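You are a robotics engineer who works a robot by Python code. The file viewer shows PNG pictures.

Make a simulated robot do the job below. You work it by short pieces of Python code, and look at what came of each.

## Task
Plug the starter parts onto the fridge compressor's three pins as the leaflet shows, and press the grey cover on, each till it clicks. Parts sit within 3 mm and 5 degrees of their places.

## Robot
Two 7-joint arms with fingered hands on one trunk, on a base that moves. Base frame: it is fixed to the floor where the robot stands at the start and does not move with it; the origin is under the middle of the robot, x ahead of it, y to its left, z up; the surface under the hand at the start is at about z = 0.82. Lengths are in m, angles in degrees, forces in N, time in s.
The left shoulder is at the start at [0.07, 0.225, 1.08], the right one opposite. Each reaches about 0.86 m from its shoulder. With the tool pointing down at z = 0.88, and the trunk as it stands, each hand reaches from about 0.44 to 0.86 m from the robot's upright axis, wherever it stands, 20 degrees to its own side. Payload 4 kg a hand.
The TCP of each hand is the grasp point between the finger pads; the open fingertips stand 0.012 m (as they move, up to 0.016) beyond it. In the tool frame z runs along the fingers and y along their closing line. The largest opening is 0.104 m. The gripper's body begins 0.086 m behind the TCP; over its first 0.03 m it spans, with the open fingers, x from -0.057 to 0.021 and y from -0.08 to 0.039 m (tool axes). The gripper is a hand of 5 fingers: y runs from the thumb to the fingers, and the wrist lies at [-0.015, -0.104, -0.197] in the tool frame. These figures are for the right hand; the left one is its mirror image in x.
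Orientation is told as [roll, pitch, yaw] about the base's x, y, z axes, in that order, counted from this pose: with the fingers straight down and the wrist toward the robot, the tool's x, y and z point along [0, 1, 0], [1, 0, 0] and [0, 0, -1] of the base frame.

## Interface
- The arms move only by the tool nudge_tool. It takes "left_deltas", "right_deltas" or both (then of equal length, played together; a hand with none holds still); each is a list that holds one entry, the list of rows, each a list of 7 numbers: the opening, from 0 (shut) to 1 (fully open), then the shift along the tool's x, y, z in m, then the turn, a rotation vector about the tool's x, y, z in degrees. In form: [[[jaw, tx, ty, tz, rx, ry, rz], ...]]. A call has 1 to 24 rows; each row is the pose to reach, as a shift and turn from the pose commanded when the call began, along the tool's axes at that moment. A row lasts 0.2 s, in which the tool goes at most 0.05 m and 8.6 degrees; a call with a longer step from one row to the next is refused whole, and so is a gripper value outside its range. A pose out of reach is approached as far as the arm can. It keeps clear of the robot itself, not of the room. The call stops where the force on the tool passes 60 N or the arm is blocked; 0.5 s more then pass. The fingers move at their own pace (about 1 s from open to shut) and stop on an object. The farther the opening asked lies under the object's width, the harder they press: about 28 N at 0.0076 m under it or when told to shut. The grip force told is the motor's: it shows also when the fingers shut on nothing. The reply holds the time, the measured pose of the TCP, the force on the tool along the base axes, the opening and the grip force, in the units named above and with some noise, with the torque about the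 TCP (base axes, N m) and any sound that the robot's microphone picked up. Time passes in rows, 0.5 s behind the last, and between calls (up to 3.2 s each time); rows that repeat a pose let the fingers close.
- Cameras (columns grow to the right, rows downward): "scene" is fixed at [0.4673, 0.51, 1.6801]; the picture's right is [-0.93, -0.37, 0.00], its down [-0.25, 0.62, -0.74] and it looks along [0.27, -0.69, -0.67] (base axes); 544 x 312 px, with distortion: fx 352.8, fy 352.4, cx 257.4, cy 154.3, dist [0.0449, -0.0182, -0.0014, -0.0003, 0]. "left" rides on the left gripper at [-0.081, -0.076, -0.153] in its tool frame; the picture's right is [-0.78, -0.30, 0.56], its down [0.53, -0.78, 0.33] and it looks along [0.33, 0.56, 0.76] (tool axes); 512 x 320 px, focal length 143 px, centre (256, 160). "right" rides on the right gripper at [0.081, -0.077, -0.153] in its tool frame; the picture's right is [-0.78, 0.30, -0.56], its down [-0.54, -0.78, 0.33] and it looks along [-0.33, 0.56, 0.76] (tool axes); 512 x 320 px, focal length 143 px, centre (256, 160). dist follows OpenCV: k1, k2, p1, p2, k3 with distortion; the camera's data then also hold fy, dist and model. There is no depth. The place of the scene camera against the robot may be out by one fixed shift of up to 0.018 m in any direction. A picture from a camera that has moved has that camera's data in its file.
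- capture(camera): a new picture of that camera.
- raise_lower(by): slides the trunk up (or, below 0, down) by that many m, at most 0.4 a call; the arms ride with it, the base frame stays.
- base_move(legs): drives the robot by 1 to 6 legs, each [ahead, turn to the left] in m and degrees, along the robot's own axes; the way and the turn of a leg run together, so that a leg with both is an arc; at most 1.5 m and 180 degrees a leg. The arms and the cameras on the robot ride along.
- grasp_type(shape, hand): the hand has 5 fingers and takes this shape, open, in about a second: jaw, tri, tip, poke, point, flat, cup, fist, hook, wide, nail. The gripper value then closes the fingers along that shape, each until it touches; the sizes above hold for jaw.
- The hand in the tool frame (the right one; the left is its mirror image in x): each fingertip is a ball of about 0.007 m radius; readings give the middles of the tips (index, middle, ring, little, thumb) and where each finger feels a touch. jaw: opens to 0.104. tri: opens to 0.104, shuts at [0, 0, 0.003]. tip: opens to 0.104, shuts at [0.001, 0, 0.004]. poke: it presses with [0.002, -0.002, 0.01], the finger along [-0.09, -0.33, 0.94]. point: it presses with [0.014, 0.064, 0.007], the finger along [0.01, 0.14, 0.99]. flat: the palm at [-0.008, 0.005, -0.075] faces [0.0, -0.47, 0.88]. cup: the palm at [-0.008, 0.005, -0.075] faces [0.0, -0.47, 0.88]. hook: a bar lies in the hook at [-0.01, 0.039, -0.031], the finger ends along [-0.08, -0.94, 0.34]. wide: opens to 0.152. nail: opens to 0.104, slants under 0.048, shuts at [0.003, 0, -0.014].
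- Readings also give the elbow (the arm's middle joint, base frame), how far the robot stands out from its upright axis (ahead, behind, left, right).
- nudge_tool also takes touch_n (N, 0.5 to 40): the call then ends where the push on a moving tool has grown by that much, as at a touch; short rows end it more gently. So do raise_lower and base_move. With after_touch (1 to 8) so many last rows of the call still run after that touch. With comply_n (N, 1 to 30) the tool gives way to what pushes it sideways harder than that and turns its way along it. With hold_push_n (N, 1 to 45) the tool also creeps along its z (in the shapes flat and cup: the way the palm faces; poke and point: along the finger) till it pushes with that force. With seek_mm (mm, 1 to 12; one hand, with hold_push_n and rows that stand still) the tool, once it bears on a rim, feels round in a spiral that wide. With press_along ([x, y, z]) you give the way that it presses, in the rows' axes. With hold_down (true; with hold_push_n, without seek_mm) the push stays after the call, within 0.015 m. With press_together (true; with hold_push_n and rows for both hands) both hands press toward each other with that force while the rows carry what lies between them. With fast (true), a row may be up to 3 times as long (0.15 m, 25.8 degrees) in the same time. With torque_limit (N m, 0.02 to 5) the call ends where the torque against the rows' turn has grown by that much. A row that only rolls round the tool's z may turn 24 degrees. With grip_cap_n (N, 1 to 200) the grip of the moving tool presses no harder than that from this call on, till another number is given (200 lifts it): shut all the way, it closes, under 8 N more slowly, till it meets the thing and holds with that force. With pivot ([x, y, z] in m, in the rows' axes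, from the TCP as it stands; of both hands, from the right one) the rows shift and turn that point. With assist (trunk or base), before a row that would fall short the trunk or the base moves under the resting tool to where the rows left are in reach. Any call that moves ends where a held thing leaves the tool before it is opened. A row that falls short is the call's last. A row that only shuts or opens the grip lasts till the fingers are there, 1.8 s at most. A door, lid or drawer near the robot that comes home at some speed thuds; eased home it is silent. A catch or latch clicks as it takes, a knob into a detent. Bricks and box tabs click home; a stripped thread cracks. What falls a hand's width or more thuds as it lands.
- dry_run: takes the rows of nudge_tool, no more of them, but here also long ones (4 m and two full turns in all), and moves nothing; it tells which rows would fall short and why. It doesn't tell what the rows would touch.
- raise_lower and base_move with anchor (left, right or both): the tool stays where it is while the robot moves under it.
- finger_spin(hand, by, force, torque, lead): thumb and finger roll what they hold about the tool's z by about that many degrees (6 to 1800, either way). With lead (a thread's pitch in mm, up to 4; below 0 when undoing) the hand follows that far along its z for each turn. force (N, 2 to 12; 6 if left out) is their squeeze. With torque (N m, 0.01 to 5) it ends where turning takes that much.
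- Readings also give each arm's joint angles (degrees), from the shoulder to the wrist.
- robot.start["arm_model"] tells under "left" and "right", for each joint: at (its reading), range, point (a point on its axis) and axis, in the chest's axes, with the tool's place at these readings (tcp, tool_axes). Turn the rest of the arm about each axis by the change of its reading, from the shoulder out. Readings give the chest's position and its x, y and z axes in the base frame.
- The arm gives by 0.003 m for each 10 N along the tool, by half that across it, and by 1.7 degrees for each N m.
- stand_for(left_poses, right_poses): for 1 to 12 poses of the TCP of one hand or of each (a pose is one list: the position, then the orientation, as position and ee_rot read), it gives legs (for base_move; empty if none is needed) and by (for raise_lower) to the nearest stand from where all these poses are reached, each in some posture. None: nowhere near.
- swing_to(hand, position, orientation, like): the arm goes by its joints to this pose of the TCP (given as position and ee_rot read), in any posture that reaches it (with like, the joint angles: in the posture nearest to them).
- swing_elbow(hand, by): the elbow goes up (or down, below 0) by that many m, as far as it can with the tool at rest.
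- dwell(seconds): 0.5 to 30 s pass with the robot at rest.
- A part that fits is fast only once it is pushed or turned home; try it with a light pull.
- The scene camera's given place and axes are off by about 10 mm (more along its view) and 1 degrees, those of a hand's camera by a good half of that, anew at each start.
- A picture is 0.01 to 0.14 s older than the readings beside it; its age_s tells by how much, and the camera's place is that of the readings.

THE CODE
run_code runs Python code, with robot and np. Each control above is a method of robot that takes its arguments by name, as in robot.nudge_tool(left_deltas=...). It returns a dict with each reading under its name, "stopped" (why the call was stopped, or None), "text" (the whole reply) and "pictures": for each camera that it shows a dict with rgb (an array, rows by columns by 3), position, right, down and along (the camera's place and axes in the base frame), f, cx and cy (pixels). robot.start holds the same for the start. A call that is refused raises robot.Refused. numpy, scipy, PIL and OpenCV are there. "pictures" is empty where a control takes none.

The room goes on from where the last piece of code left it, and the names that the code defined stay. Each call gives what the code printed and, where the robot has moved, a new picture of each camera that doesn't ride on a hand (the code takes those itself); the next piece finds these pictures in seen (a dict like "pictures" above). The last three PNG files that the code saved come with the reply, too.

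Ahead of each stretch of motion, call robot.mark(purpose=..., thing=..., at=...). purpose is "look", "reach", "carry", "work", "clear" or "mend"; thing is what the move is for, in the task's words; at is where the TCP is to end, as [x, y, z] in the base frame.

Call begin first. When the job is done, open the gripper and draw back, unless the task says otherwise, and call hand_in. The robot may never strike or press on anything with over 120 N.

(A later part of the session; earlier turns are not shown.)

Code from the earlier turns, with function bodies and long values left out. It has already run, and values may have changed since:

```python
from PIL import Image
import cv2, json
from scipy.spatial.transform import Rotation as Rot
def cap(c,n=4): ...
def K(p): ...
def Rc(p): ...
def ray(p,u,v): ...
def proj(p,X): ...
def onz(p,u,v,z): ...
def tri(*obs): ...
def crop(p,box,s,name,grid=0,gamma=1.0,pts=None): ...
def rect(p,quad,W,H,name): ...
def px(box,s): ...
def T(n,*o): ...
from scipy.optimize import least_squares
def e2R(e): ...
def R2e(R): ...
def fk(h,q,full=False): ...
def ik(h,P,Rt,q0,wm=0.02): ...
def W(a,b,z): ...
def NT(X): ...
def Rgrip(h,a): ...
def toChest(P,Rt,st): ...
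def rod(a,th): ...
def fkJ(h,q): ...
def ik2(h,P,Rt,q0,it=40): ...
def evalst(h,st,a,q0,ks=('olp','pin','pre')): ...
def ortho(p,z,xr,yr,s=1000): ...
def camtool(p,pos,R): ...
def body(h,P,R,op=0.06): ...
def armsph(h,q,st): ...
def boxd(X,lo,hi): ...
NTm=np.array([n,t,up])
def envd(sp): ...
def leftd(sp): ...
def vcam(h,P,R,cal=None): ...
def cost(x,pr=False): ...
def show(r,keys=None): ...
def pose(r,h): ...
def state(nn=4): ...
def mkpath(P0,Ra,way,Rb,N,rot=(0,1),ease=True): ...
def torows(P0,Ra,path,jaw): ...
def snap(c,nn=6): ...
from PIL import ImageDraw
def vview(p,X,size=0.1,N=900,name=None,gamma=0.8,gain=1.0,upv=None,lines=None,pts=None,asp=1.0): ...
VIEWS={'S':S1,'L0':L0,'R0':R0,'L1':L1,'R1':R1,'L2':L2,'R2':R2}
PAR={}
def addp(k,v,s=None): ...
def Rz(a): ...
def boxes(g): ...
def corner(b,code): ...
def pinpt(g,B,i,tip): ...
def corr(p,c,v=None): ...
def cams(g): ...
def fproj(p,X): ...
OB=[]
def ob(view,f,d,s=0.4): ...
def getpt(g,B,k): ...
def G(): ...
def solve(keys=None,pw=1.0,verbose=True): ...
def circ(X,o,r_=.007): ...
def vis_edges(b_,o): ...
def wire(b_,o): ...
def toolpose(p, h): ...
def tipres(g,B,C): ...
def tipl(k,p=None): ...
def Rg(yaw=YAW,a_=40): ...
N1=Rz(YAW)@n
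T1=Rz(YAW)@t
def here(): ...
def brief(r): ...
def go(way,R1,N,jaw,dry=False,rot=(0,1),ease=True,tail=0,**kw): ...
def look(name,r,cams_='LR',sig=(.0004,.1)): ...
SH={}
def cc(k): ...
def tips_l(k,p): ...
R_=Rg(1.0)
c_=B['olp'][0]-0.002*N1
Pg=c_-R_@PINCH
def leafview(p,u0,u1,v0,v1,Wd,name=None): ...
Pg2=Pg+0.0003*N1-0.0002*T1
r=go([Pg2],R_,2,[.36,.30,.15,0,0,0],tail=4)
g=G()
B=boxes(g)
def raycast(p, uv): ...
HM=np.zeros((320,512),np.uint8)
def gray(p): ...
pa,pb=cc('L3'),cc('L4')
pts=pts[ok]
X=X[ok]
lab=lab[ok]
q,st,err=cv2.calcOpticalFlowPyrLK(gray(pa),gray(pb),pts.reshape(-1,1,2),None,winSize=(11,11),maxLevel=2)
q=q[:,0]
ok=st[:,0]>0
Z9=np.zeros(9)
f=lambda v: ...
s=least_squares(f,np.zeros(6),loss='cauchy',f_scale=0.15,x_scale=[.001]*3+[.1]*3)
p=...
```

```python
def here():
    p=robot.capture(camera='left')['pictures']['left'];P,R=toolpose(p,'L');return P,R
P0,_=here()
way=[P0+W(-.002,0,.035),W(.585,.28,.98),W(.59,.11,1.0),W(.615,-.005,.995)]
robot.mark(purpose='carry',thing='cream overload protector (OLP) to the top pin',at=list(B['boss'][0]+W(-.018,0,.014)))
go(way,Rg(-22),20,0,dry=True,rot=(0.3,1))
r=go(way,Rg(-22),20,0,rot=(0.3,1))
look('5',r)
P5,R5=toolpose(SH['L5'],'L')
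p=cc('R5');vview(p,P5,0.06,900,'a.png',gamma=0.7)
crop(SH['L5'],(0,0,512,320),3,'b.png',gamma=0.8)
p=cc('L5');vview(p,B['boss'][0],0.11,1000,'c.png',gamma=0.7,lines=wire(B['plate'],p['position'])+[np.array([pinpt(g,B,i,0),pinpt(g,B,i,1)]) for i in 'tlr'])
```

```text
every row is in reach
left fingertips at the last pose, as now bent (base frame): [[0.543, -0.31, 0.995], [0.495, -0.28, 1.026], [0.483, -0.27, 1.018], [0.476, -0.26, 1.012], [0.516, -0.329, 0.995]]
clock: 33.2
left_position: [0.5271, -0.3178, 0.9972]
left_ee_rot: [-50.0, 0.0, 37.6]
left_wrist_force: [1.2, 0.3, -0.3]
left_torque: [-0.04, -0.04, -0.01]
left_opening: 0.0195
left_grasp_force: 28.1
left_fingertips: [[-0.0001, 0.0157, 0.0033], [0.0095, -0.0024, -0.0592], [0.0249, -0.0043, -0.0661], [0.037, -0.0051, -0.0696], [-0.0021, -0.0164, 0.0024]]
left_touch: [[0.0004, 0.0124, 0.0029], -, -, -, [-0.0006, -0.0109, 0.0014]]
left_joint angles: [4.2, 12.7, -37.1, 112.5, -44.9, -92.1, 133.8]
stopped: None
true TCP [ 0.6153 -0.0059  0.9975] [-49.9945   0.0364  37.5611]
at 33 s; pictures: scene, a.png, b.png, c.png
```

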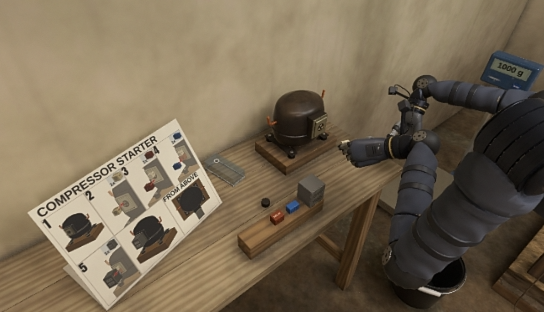

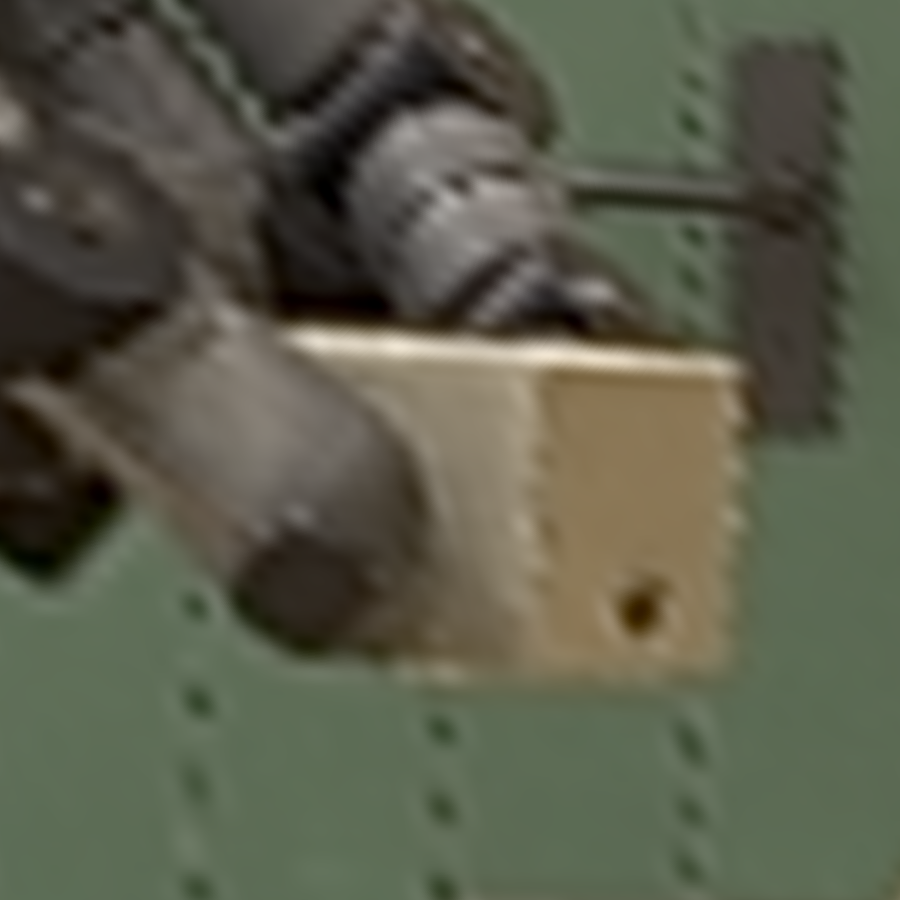

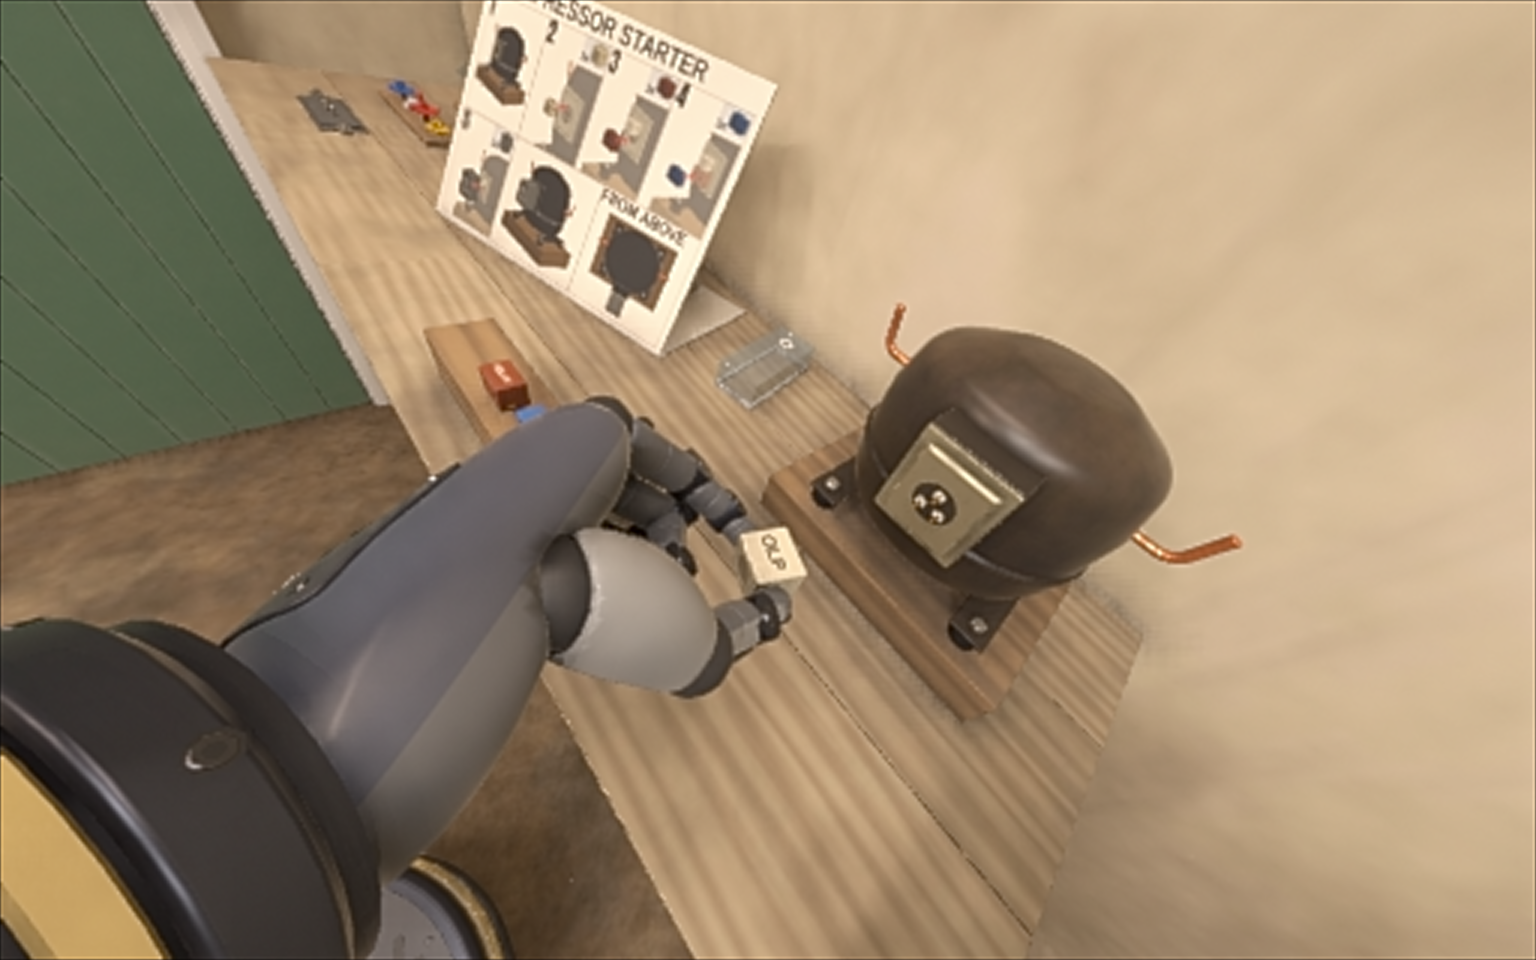

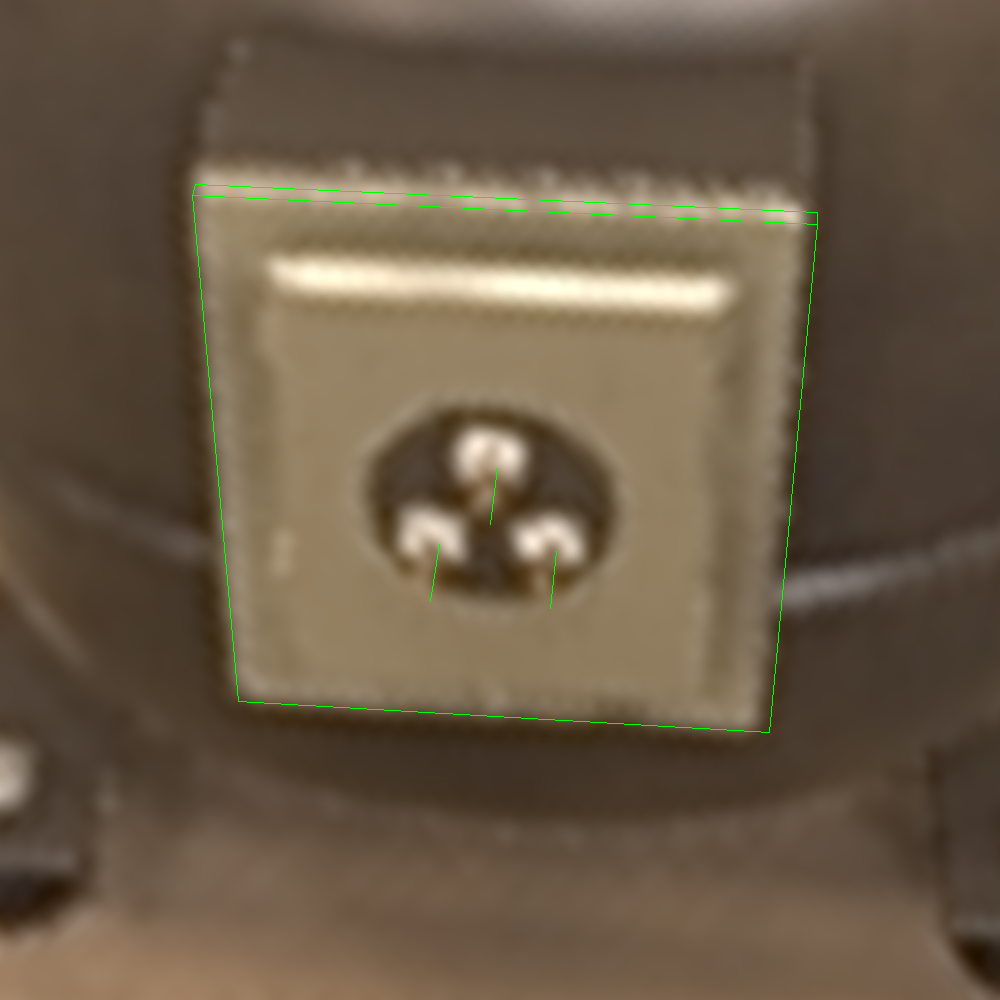

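```python
vR5=vview(cc('R5'),P5,0.06,900,gamma=0.7);vL5p=vview(cc('L5'),B['boss'][0],0.11,1000)
vL5=vview(cc('L5'),P5+W(.004,0,-.002),0.06,900,'a.png',gamma=1.0)
crop(SH['L5'],(240,130,390,250),9,'b.png',grid=10,gamma=0.9)
crop(SH['L5'],(130,15,275,150),9,'c.png',grid=10,gamma=1.0)
```

```text
at 33 s; pictures: a.png, b.png, c.png
```

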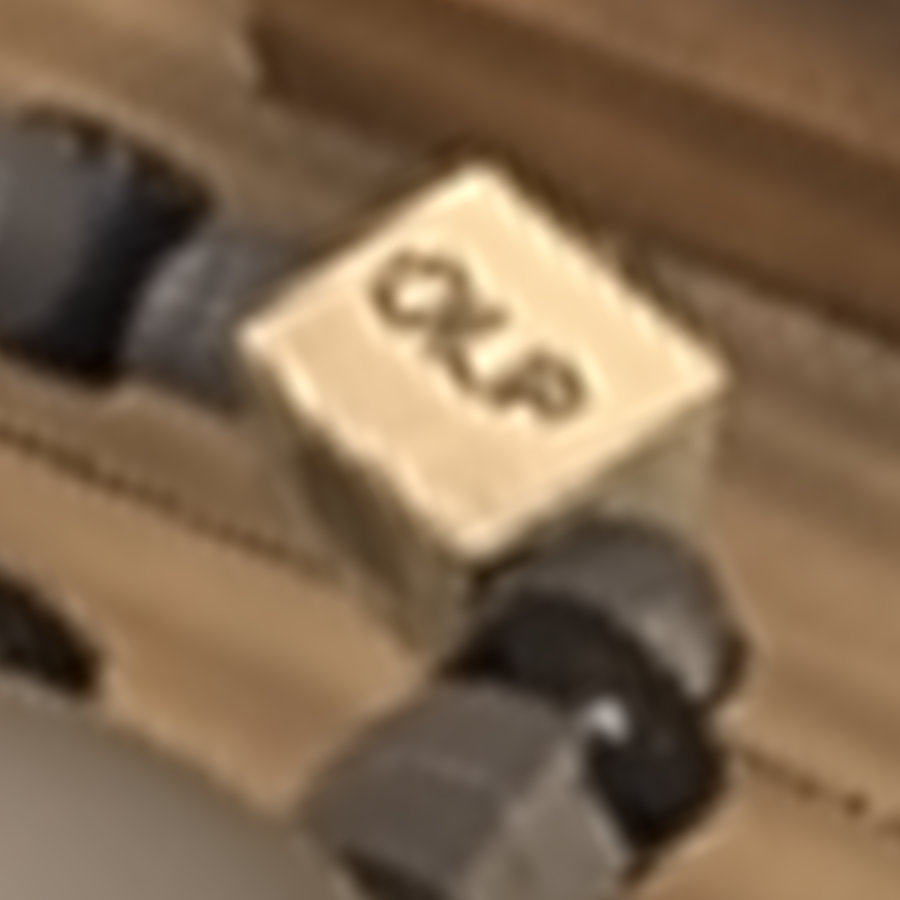

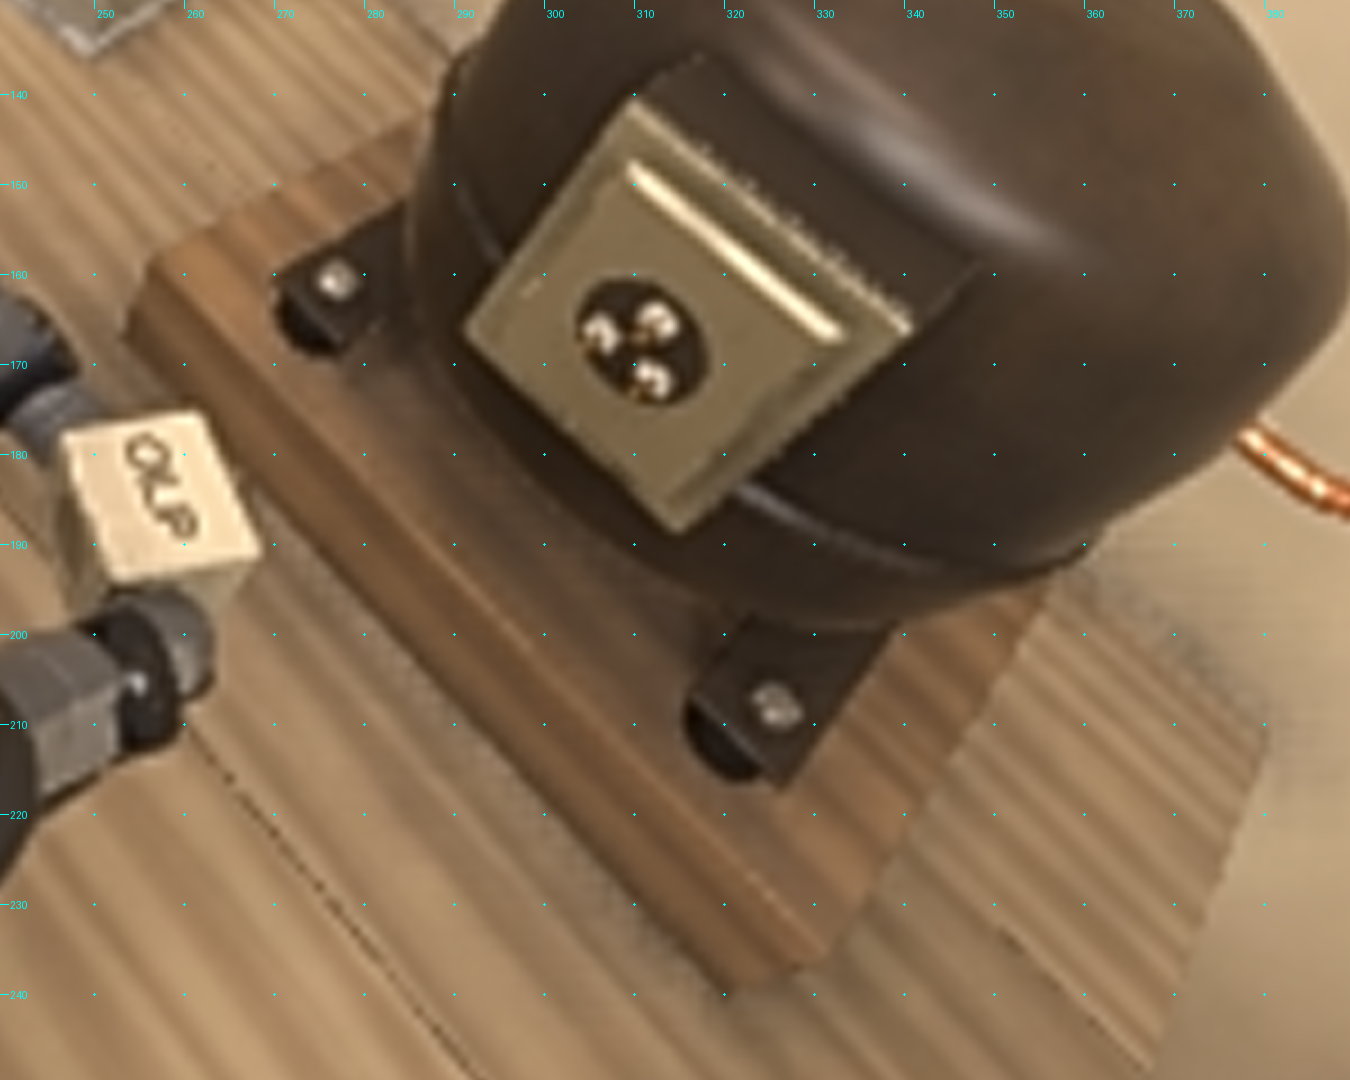

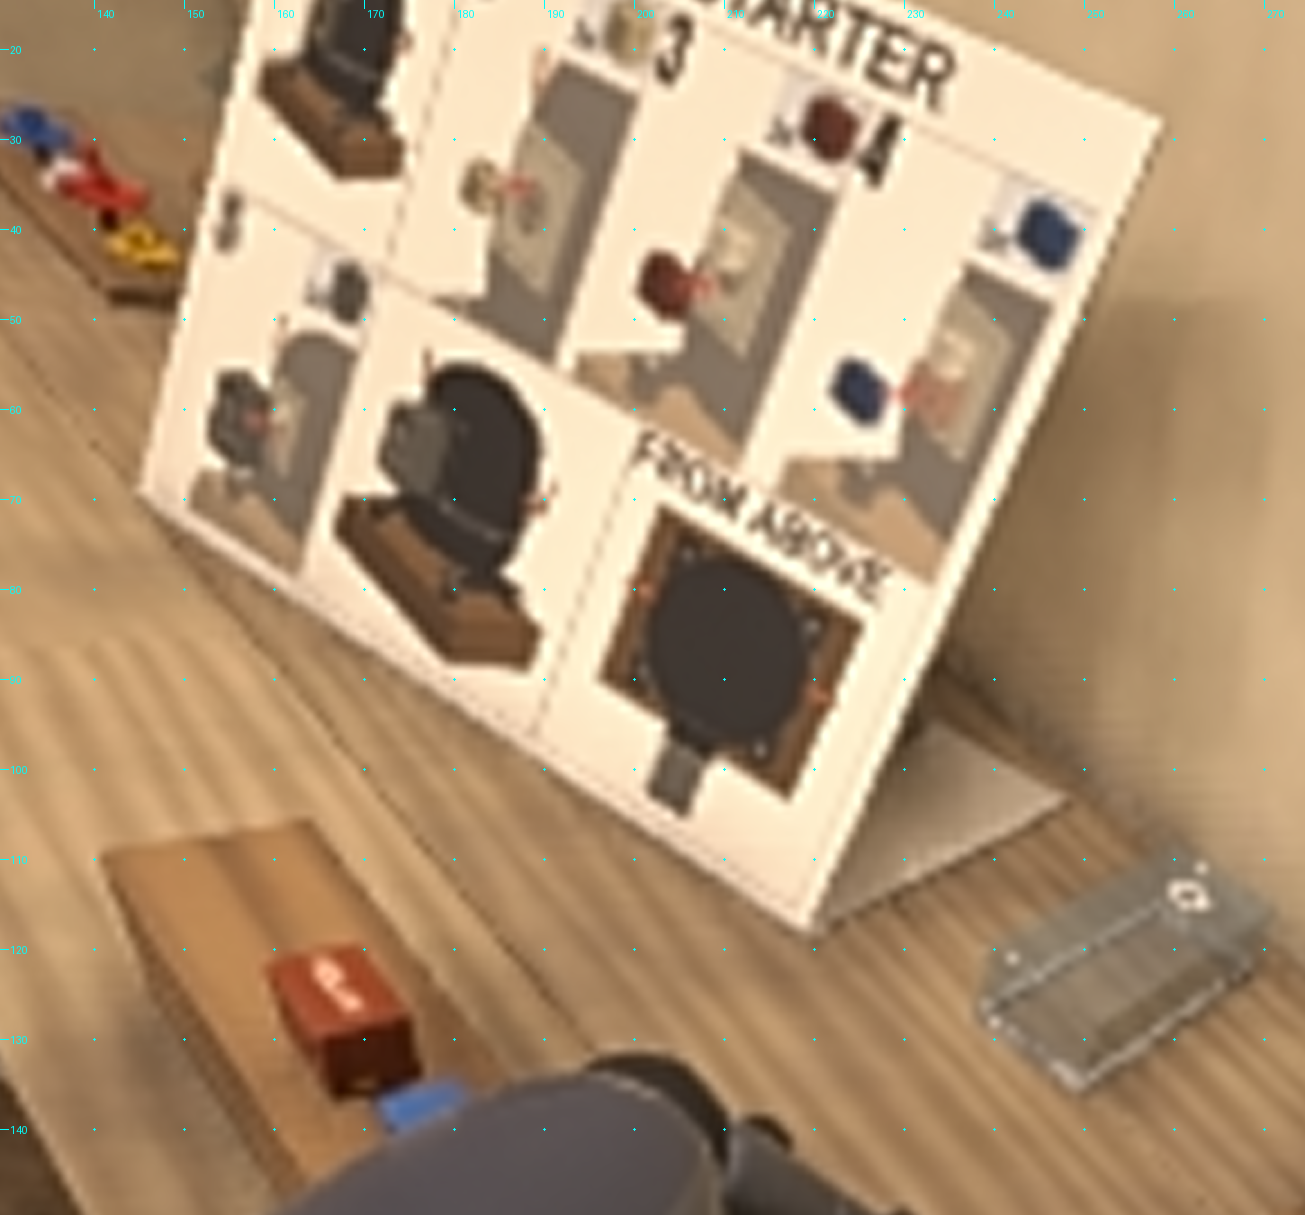

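```python
for k in ['L0','R0','L2','R2']: PAR['v'+k][2]=np.array([.0012]*3+[.1]*3)
def addview(k):
    VIEWS[k]=SH[k];addp('v'+k,[0]*6,[.0012]*3+[.1]*3)
addview('L5');addview('L3')
ob('L5',vL5p['back'],{'pin.t0':(490,457),'pin.l0':(431,535),'pin.r0':(550,543)},0.25)
ob('L5',vL5p['back'],{'plate.tfl':(194,168),'plate.tfr':(812,200),'plate.bnl':(230,703),'plate.bnr':(764,733),'pin.t1':(484,515),'pin.l1':(420,590),'pin.r1':(543,597)},0.4)
ob('L5',px((240,130),9),{'board.tnl':(150,264),'board.bnl':(121,340),'board.tnr':(826,957),'board.bnr':(729,996),'boltl':(337,277),'boltr':(778,705)},0.4)
ob('L5',px((130,15),9),{'leaftr':(1166,120),'leafbr':(810,936),'leafbl':(134,494),'strip.tnl':(99,855),'strip.tfl':(308,818),'rel.tnl':(264,960),'rel.tfl':(362,941),'rel.tfr':(411,1014),'rel.tnr':(312,1036),'rel.bnr':(334,1098)},0.4)
ob('L5',px((0,0),3),{'tabL':(208,58)},0.6)
v=vview(cc('L3'),c_,0.09,1000);ob('L3',v['back'],{'olp.tfl':(524,290),'olp.tfr':(706,455),'olp.tnr':(514,602),'olp.tnl':(334,420),'olp.bnr':(513,700),'strip.tfl':(545,220)},0.35)
v=vview(cc('L3'),B['rel'][0],0.07,900);ob('L3',v['back'],{'rel.tfl':(206,288),'rel.tfr':(644,200),'rel.tnr':(724,482),'rel.tnl':(263,584),'rel.bnl':(283,680),'rel.bnr':(684,594)},0.4)
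ob('L3',px((0,0),3),{'leafbr':(1015,594),'leafbl':(711,267)},0.5)
OB[:]=[o for o in OB if not o[1].startswith('boss')]
PAR['boss']=[np.array([.005,.05,.059]),np.array([.005,.05,.059]),np.array([.002,.001,.001])]
solve();g=G();B=boxes(g);C=cams(g)
for v,k,uv,s in OB:
    e=fproj(C[v],getpt(g,B,k))[0]-uv
    if np.linalg.norm(e)>0.9: print(v,k,e)
print([NT(pinpt(g,B,i,1)) for i in 'tlr'])
```

```text
cL [ 0.0027 -0.0003  0.0087 -0.1808 -0.9586 -0.2775 -0.1679 -0.1754 -0.0038] +- [0.0006 0.0006 0.0014 0.1288 0.115  0.121  0.2937 0.3154 0.1891]
cR [ 0.0011 -0.0055  0.0006 -0.2537 -0.5035 -0.2313 -0.0394 -0.0254 -0.0115] +- [0.0007 0.0007 0.0013 0.1535 0.1411 0.1289 0.3468 0.3293 0.1906]
cS [-0.0064  0.0062 -0.0017 -0.1993  0.4481  0.1853  0.0044 -0.047  -0.035 ] +- [0.0034 0.0035 0.0031 0.2005 0.1823 0.1289 0.491  0.4957 0.4951]
vL0 [-0.0003 -0.0001 -0.0002  0.0688  0.0015  0.032 ] +- [0.0009 0.0009 0.0009 0.087  0.0876 0.081 ]
vR0 [ 0.0002 -0.001   0.0004 -0.0055  0.0539  0.0628] +- [0.0009 0.001  0.0009 0.0897 0.0894 0.0899]
vL1 [-0.0002 -0.0022 -0.0005 -0.0285 -0.094  -0.1238] +- [0.003  0.0029 0.0023 0.229  0.2445 0.1724]
vR1 [-0.0002  0.0006  0.0009 -0.03   -0.0282  0.1259] +- [0.0024 0.0026 0.0026 0.3187 0.2825 0.2041]
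vL2 [-0.0006  0.0006 -0.0001 -0.0242 -0.0056  0.0445] +- [0.0007 0.0007 0.0007 0.0836 0.0847 0.0783]
vR2 [ 0.0008  0.0004  0.0009 -0.0426  0.0491 -0.0234] +- [0.001  0.0011 0.0009 0.0912 0.0924 0.0882]
zt [0.8213] +- [0.0014]
strip [0.6041 0.2446 1.5072 0.0581 0.2786 0.054 ] +- [0.0008 0.001  0.1717 0.0005 0.0011 0.0007]
olp [0.6019 0.3553 1.0012 0.0217 0.0237 0.0189] +- [0.0008 0.0011 0.5558 0.0003 0.0003 0.0005]
rel [0.6008 0.2696 0.7866 0.0232 0.0331 0.0234] +- [0.0008 0.0009 0.3194 0.0003 0.0002 0.0004]
blu [ 0.6038  0.2099 -1.4092  0.0187  0.035   0.0207] +- [0.0008 0.0009 0.5134 0.0004 0.0003 0.0005]
cov [0.6046 0.1393 1.6356 0.0532 0.0556 0.0645] +- [0.0008 0.0009 0.344  0.0005 0.0006 0.0006]
board [ 0.8446 -0.0246  1.4945  0.1677  0.2493  0.0409] +- [0.0013 0.001  0.1566 0.0014 0.0009 0.0006]
plate [-0.0968 -0.0001  0.9798  0.0637  0.072   0.0027] +- [0.0009 0.0005 0.0012 0.0007 0.0006 0.0005]
boss [0.0056 0.05   0.059 ] +- [0.0004 0.001  0.001 ]
pins [ 0.0075  0.0092 -0.0007] +- [0.0002 0.0003 0.0004]
leaftr [ 0.9944 -0.149   1.0841] +- [0.0021 0.0012 0.0014]
leafbl [0.9527 0.2956 0.8262] +- [0.0022 0.0019 0.002 ]
tabF [ 0.749  -0.7188  0.8107] +- [0.0053 0.003  0.0051]
tabR [ 0.3378 -0.4908  0.8167] +- [0.0012 0.0014 0.0018]
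tabL [1.1129 0.8973 0.8227] +- [0.0161 0.0278 0.0074]
leaftl [1.099  0.258  1.0854] +- [0.003  0.0018 0.0017]
boltr [ 0.6269 -0.4904  0.8852] +- [0.0012 0.001  0.0014]
boltl [ 0.7031 -0.3527  0.8858] +- [0.0016 0.0013 0.0021]
leafbr [ 0.8506 -0.1117  0.8226] +- [0.0016 0.0009 0.0018]
vL5 [-0.0002 -0.0004 -0.0003 -0.019  -0.0348 -0.0609] +- [0.0008 0.0008 0.0008 0.0782 0.0854 0.0784]
vL3 [ 0.0002  0.0006 -0.0006  0.0161 -0.0185  0.0151] +- [0.0007 0.0007 0.0007 0.0923 0.0921 0.0849]
rms 0.6530255732398137
L0 olp.bnr [ 0.5904 -0.7164]
L0 board.bfl [ 0.0179 -1.1996]
R0 strip.tfl [-0.7168 -0.875 ]
R0 strip.bnl [0.8171 1.5398]
L2 olp.bnr [-1.5015  0.6105]
S strip.tnl [ 0.0101 -1.3172]
S strip.tfl [ 0.5771 -0.9024]
S cov.bfl [-0.1347  0.9703]
R2 board.bnr [-0.9939 -0.0751]
R2 leafbr [0.1477 1.1557]
R2 plate.bnr [ 1.065  -0.1785]
R1 board.bnr [ 1.2454 -0.1912]
L5 tabL [-1.1132 -0.1062]
[array([ 0.7329, -0.0276,  0.9866]), array([ 0.7328, -0.0211,  0.9753]), array([ 0.7331, -0.0341,  0.9753])]
at 33 s; pictures: none, as the robot has not moved
```

```python
HMR=np.zeros((320,512),np.uint8);cv2.fillPoly(HMR,[np.array([[512,195],[442,195],[367,145],[312,122],[262,135],[235,175],[232,225],[277,250],[327,240],[377,320],[512,320]])],1)
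def regist(ref,k,mask,Xfar=True,win=11,extra=None,pr=True):
    pa=ref;pb=corr(SH[k],G()['c'+k[0]])
    pts=cv2.goodFeaturesToTrack(gray(pa),700,0.004,4,mask=mask)[:,0]
    X,lab=raycast(pa,pts);ok=lab>0;pts=pts[ok];X=X[ok]
    q0=fproj(pb,X).astype(np.float32);ok=(q0[:,0]>6)&(q0[:,0]<505)&(q0[:,1]>6)&(q0[:,1]<313);pts,X,q0=pts[ok],X[ok],q0[ok]
    ga=gray(pa).astype(np.float32);gb=gray(pb).astype(np.float32)
    def nrm(x):
        x=np.log(x+15);x=x-cv2.GaussianBlur(x,(0,0),5);return np.clip(128+x*170,0,255).astype(np.uint8)
    q,st,err=cv2.calcOpticalFlowPyrLK(nrm(ga),nrm(gb),pts.reshape(-1,1,2),q0.reshape(-1,1,2).copy(),winSize=(win,win),maxLevel=0,flags=cv2.OPTFLOW_USE_INITIAL_FLOW)
    q=q[:,0];ok=(st[:,0]>0)&(err[:,0]<12)
    f=lambda v:np.r_[(fproj(corr(pb,Z9,v),X[ok])-q[ok]).ravel(),v[:3]*30,v[3:]*0.5]
    s=least_squares(f,np.zeros(6),loss='cauchy',f_scale=0.15,x_scale=[.001]*3+[.1]*3)
    if pr: print('reg',k,ok.sum(),NT(s.x[:3])*1000,s.x[3:],np.median(np.abs(s.fun)))
    return corr(pb,Z9,s.x)
mR=(1-HMR).copy();mR[215:,135:260]=0
CR={}
CR['R5']=regist(C['R2'],'R5',mR);CR['L5']=C['L5']
DIM={'olp':np.array([.022,.024,.0197])};HOLE={'olp':[np.array([.011,0,-.005])]}
def fitpart(obs,dims,c0,R0_,free_dims=False,feat={},sr=10):
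    def mk(x): return (c0+x[:3]*1e-3,Rot.from_rotvec(x[3:6],degrees=True).as_matrix()@R0_,dims+(x[6:9]*1e-3 if free_dims else 0))
    def f(x):
        b_=mk(x);o=[]
        for p,k,uv,s in obs:
            X=b_[0]+b_[1]@feat[k] if k in feat else corner(b_,k)
            o.append((fproj(p,X)[0]-uv)/s)
        return np.r_[np.concatenate(o),x[3:6]/sr,x[6:9]/0.5,x[:3]/10]
    s=least_squares(f,np.zeros(9),loss='soft_l1');sd=np.sqrt(np.diag(np.linalg.inv(s.jac.T@s.jac)));b_=mk(s.x)
    print('centre',NT(b_[0]),'roll,pitch(nose down +),yaw',ang(b_[1]),'dims',b_[2],'sd',sd[:6].round(2),'res',np.abs(s.fun[:-9]).max().round(2));return b_
def ang(R): return Rot.from_matrix(NTm@R).as_euler('xyz',degrees=True).round(2)
def mkobs(p,v,d,s=0.35): return [(p,k,np.array(v['back'](*uv)),s) for k,uv in d.items()]
obs=mkobs(CR['R5'],vR5,{'tfr':(537,370),'tfl':(748,360),'bfl':(733,685),'bfr':(530,690)})+mkobs(CR['R5'],vR5,{'tnr':(280,345)},0.7)+mkobs(CR['L5'],vL5,{'tfl':(480,158),'tfr':(735,378),'tnr':(474,560),'tnl':(232,335)})+mkobs(CR['L5'],vL5,{'bnr':(440,675)},1.0)
b5=fitpart(obs,DIM['olp'],P5,NTm.T@Rz(-22),True)
def onface(p,uv,b_,sgn=1):
    o,d=ray(p,*uv);c_,R,dd=b_;s=((c_+sgn*R[:,0]*dd[0]/2-o)@R[:,0])/(d@R[:,0]);return R.T@(o+d*s-c_)
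print('hole',onface(CR['R5'],vR5['back'](641,610),b5))
Pt,Rt=toolpose(SH['L5'],'L');print('in tool',Rt.T@(b5[0]-Pt),ang(b5[1]))
ims=[vview(CR[k],b5[0],0.05,750,lines=wire(b5,CR[k]['position']),gamma=.8)['im'] for k in ('R5','L5')]
def side(ims,name): Image.fromarray(np.hstack([np.array(i) for i in ims])).save(name)
side(ims,'a.png')
```

```text
reg R5 170 [0.273  0.1521 0.8298] [-0.0117  0.0745 -0.0078] 0.04733447690301773
centre [ 0.6201 -0.0079  0.9952] roll,pitch(nose down +),yaw [ -1.74   3.97 -21.51] dims [0.0217 0.0238 0.0203] sd [0.3  0.41 0.48 1.83 1.21 1.02] res 3.55
hole [ 0.0109  0.0001 -0.0055]
in tool [-0.0016 -0.0001  0.0055] [ -1.74   3.97 -21.51]
at 33 s; pictures: a.png
```

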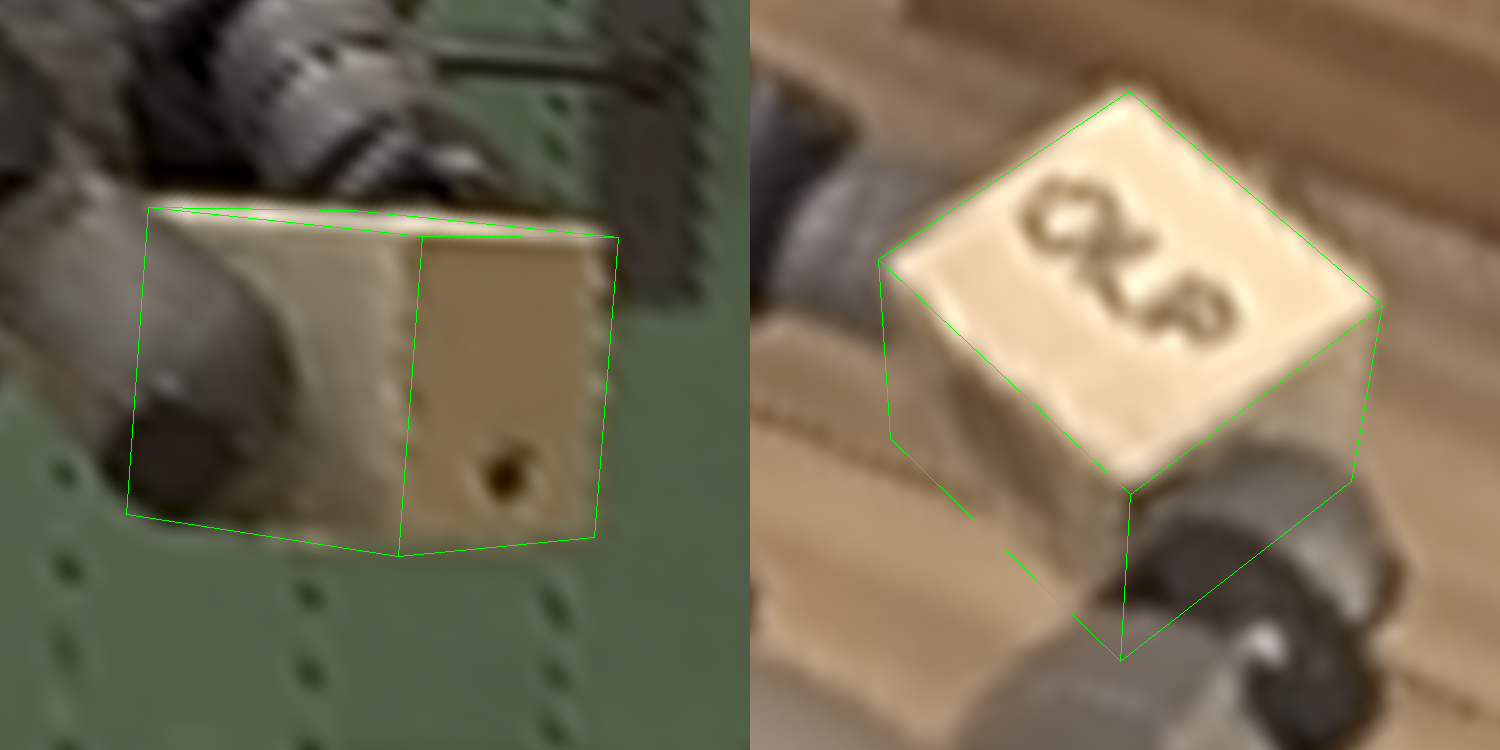

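```python
from scipy.ndimage import map_coordinates
AX={'n':(0,-1),'f':(0,1),'r':(1,-1),'l':(1,1),'b':(2,-1),'t':(2,1)}
def edgepts(b_,e,fr,p,rad):
    # e: two face letters; fr: fractions from the - end (near, right, bottom) to the + end
    c_,R,d=b_;(i,si),(j,sj)=AX[e[0]],AX[e[1]];k=3-i-j
    base=np.zeros((len(fr),3));base[:,i]=si*(d[i]/2-rad);base[:,j]=sj*(d[j]/2-rad);base[:,k]=(fr-0.5)*d[k]
    X=c_+base@R.T;n1=R[:,i]*si;n2=R[:,j]*sj;vv=p['position']-X.mean(0);vv/=np.linalg.norm(vv)
    if vv@n1>0 and vv@n2>0: nn=(n1+n2)/np.sqrt(2)
    else:
        nn=np.cross(R[:,k],vv);nn/=np.linalg.norm(nn);nn*=np.sign(nn@(n1+n2))
    return X+rad*nn,R[:,k]
def edgemeas(b_,p,e,f0,f1,rad,rng_=1.5):
    X,ax=edgepts(b_,e,np.array([f0,f1]),p,rad);uv=fproj(p,X);L=np.linalg.norm(uv[1]-uv[0]);m=max(1,int(round(L/3.5)))
    tg=(uv[1]-uv[0])/L;nr=np.array([-tg[1],tg[0]]);out=[];ss=np.arange(-rng_-0.5,rng_+0.51,0.1)
    if 'spl' not in p:
        from scipy.ndimage import spline_filter
        p['spl']=[spline_filter(p['rgb'][...,ch].astype(float)) for ch in range(3)]
    for i in range(m):
        fr=f0+(f1-f0)*(i+np.linspace(0.05,.95,9))/m;q=fproj(p,edgepts(b_,e,fr,p,rad)[0])
        Q=q[:,None]+ss[None,:,None]*nr
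        pr_=np.stack([map_coordinates(p['spl'][ch],[Q[...,1],Q[...,0]],order=3,prefilter=False).mean(0) for ch in range(3)],1)
        gm=np.linalg.norm(pr_[10:]-pr_[:-10],axis=1);s2=ss[5:-5];w=gm*np.exp(-0.5*(s2/(rng_*1.0))**2)
        pk=[k for k in range(1,len(gm)-1) if gm[k]>=gm[k-1] and gm[k]>=gm[k+1]]
        if not pk: continue
        k=max(pk,key=lambda k:w[k])
        if gm[k]<6: continue
        den=gm[k-1]-2*gm[k]+gm[k+1];off=s2[k]+(0.05*(gm[k-1]-gm[k+1])/den if den<0 else 0)
        out.append((p,e,fr.mean(),fproj(p,edgepts(b_,e,np.array([fr.mean()]),p,rad)[0])[0]+off*nr,nr,0.12+1.5/gm[k]))
    return out
def fitedges(b0,spec,rad=0.0008,free=0.0,pts=[],sr=8,it=4,rng_=1.5,pr=True,sp=5):
    x=np.zeros(9)
    def mk(x): return (b0[0]+x[:3]*1e-3,Rot.from_rotvec(x[3:6],degrees=True).as_matrix()@b0[1],b0[2]+x[6:9]*1e-3)
    for i in range(it):
        M=[]
        for p,es in spec:
            for e in es:
                e=(e,0.1,0.9) if isinstance(e,str) else e
                M+=edgemeas(mk(x),p,e[0],e[1],e[2],rad,rng_ if i<2 else min(rng_,1.0))
        def f(x):
            b_=mk(x);o=[((fproj(p,edgepts(b_,e,np.array([fr]),p,rad)[0])[0]-uv)@nr)/s for p,e,fr,uv,nr,s in M]
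            for p,loc,uv,s in pts: o+=list((fproj(p,b_[0]+b_[1]@loc)[0]-uv)/s)
            o=np.array(o);return np.r_[o/(1+(o/1.5)**2)**0.3,x[:3]/sp,x[3:6]/sr,x[6:]/max(free,1e-3)]
        s=least_squares(f,x);x=s.x
    b_=mk(x);sd=np.sqrt(np.diag(np.linalg.inv(s.jac.T@s.jac)))
    if pr: print('centre',NT(b_[0]),'r,p,y',ang(b_[1]),'dims',b_[2],'sd',sd[:6].round(2),'n',len(M),'rms',np.sqrt(np.mean(s.fun[:len(M)]**2)).round(2))
    return b_,M
def showfit(b_,M,ps,size,name,N=750,extra=[],gamma=.8,ctr=None):
    ims=[]
    for p in ps:
        v=vview(p,b_[0] if ctr is None else ctr,size,N,lines=wire(b_,p['position'])+extra,gamma=gamma);d=ImageDraw.Draw(v['im'])
        for m in M:
            if m[0] is p:
                o,r_=ray(p,*m[3]);q=proj(v,o+r_)[0];d.ellipse([q[0]-3,q[1]-3,q[0]+3,q[1]+3],fill=(255,0,255))
        ims.append(v['im'])
    side(ims,name)
def olpspec(pR,pL): return [(pR,['tf','fr','fl','bf',('tr',.3,.9),('br',.45,.9),('tl',.1,.8)]),(pL,['tn','tf','tl','tr',('fr',.3,.9),('nl',.55,.9),('bn',.1,.6)])]
b5,M=fitedges((b5[0],b5[1],np.array([.022,.024,.020])),olpspec(CR['R5'],CR['L5']),free=0.5)
print('hole',onface(CR['R5'],vR5['back'](641,610),b5))
showfit(b5,M,[CR['R5'],CR['L5']],0.05,'a.png')
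```

```text
centre [ 0.6202 -0.0082  0.9959] r,p,y [ -3.07   1.27 -21.37] dims [0.0216 0.024  0.0206] sd [0.08 0.08 0.08 0.37 0.36 0.46] n 41 rms 1.08
hole [ 0.0108 -0.0001 -0.0066]
at 33 s; pictures: a.png
```

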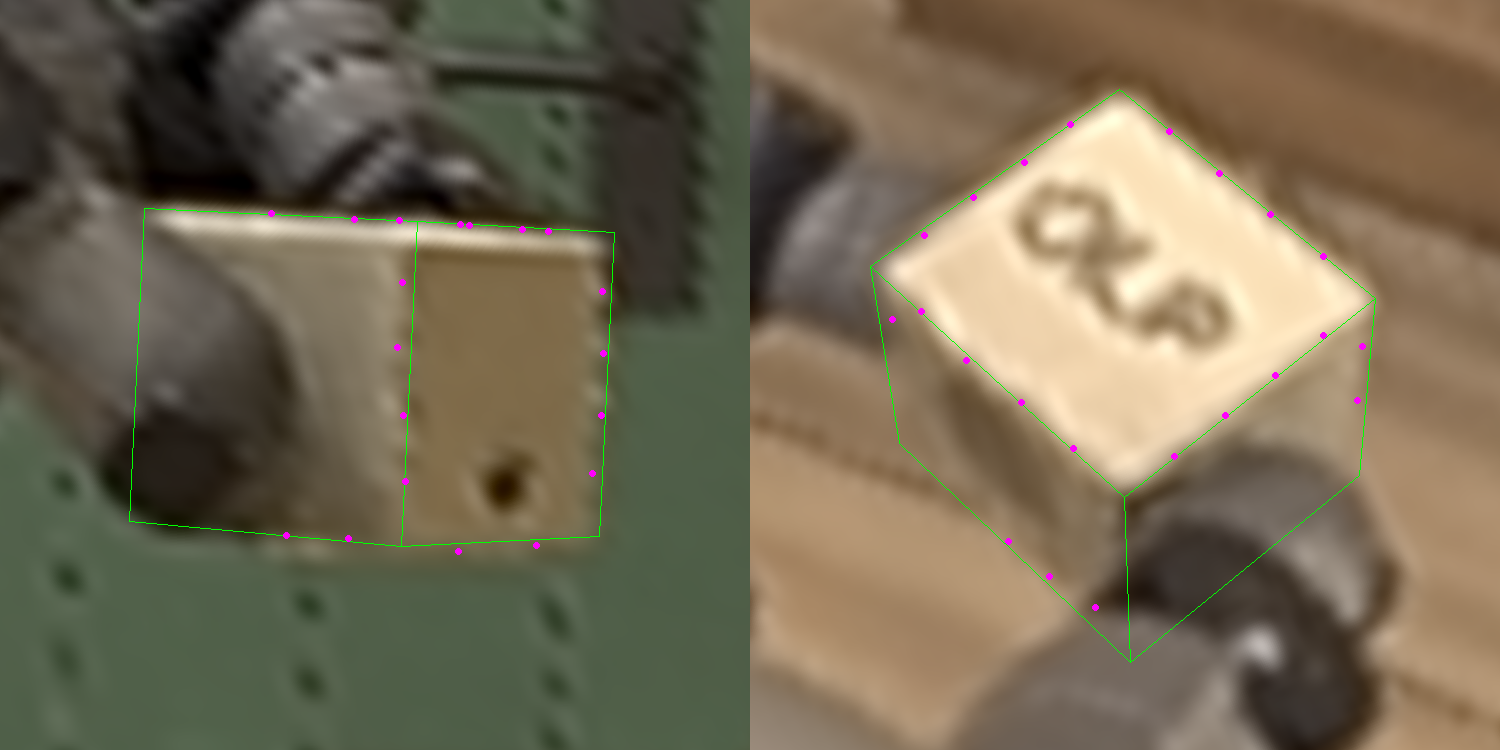

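```python
YAW=1.45;RP=NTm.T@Rz(YAW);N1=RP[:,0];T1=RP[:,1]
def Rpart(r_,p_,y_): return NTm.T@Rot.from_euler('xyz',[r_,p_,y_],degrees=True).as_matrix()
def tool_for(Xnow,Rnow,Xt,Rt_):
    P,R=here();D=Rt_@Rnow.T;return Xt+D@(P-Xnow),D@R
o,d=ray(CR['R5'],*vR5['back'](641,610));hole5=b5[0]+b5[1]@onface(CR['R5'],vR5['back'](641,610),b5)
R5p=Rpart(-2.8,1.6,-21.4);HOLE['olp']=np.array([.0108,0,-.006]);c5=hole5-R5p@HOLE['olp'];print(NT(c5))
# pose of the held part in the left camera's frame
def incam(p,c,R): M=Rc(p);return M@(c-p['position']),M@R
def fromcam(p,ic): M=Rc(p);return p['position']+M.T@ic[0],M.T@ic[1]
IC=incam(CR['L5'],c5,R5p)
tipT=pinpt(g,B,'t',1)
Pt,Rt=tool_for(hole5,R5p,tipT-0.006*N1,RP);print(NT(Pt),R2e(Rt))
P0,_=here()
way=[Pt-0.035*N1+0.002*T1,Pt]
go(way,Rt,10,0,dry=True,rot=(0,0.75))
r=go(way,Rt,10,0,rot=(0,0.75))
look('6',r)
CR['R6']=regist(C['R2'],'R6',mR);CR['L6']=cc('L6')
pinl=[np.array([pinpt(g,B,i,0),pinpt(g,B,i,1)]) for i in 'tlr']
b6=fromcam(CR['L6'],IC)+(np.array([.0218,.024,.020]),);print(NT(b6[0]),ang(b6[1]),'hole-tip',RP.T@(b6[0]+b6[1]@HOLE['olp']-tipT))
showfit(b6,[],[CR['R6'],CR['L6']],0.075,'a.png',N=850,extra=pinl+wire(B['plate'],CR['L6']['position']),ctr=tipT-.006*N1)
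```

```text
[ 0.6202 -0.0083  0.9953]
[ 0.7106 -0.0277  0.9947] [-51.568   -2.7785  60.4096]
every row is in reach
left fingertips at the last pose, as now bent (base frame): [[0.609, -0.372, 0.992], [0.551, -0.363, 1.022], [0.538, -0.356, 1.014], [0.528, -0.351, 1.007], [0.593, -0.4, 0.993]]
clock: 35.7
left_position: [0.5996, -0.3874, 0.9945]
left_ee_rot: [-51.6, -2.7, 60.5]
left_wrist_force: [-0.1, -0.5, 1.0]
left_torque: [0.0, -0.01, 0.0]
left_opening: 0.0195
left_grasp_force: 28.4
left_fingertips: [[-0.0001, 0.0157, 0.0033], [0.0095, -0.0024, -0.0592], [0.0249, -0.0043, -0.0661], [0.037, -0.0051, -0.0696], [0.0, -0.0158, 0.0018]]
left_touch: [[0.0007, 0.0129, 0.0033], -, -, -, [-0.0001, -0.0113, 0.0019]]
left_joint angles: [25.8, -1.7, -34.1, 76.9, -50.2, -101.1, 147.6]
stopped: None
true TCP [ 0.7114 -0.0282  0.9943] [-51.5581  -2.6483  60.3163]
reg R6 125 [0.2681 0.3471 0.7251] [-0.0172  0.0839 -0.0128] 0.05933194602003056
[ 0.7169 -0.0281  0.9926] [-0.11 -0.02  1.3 ] hole-tip [-0.0052 -0.0001  0.0001]
at 36 s; pictures: scene, a.png
```

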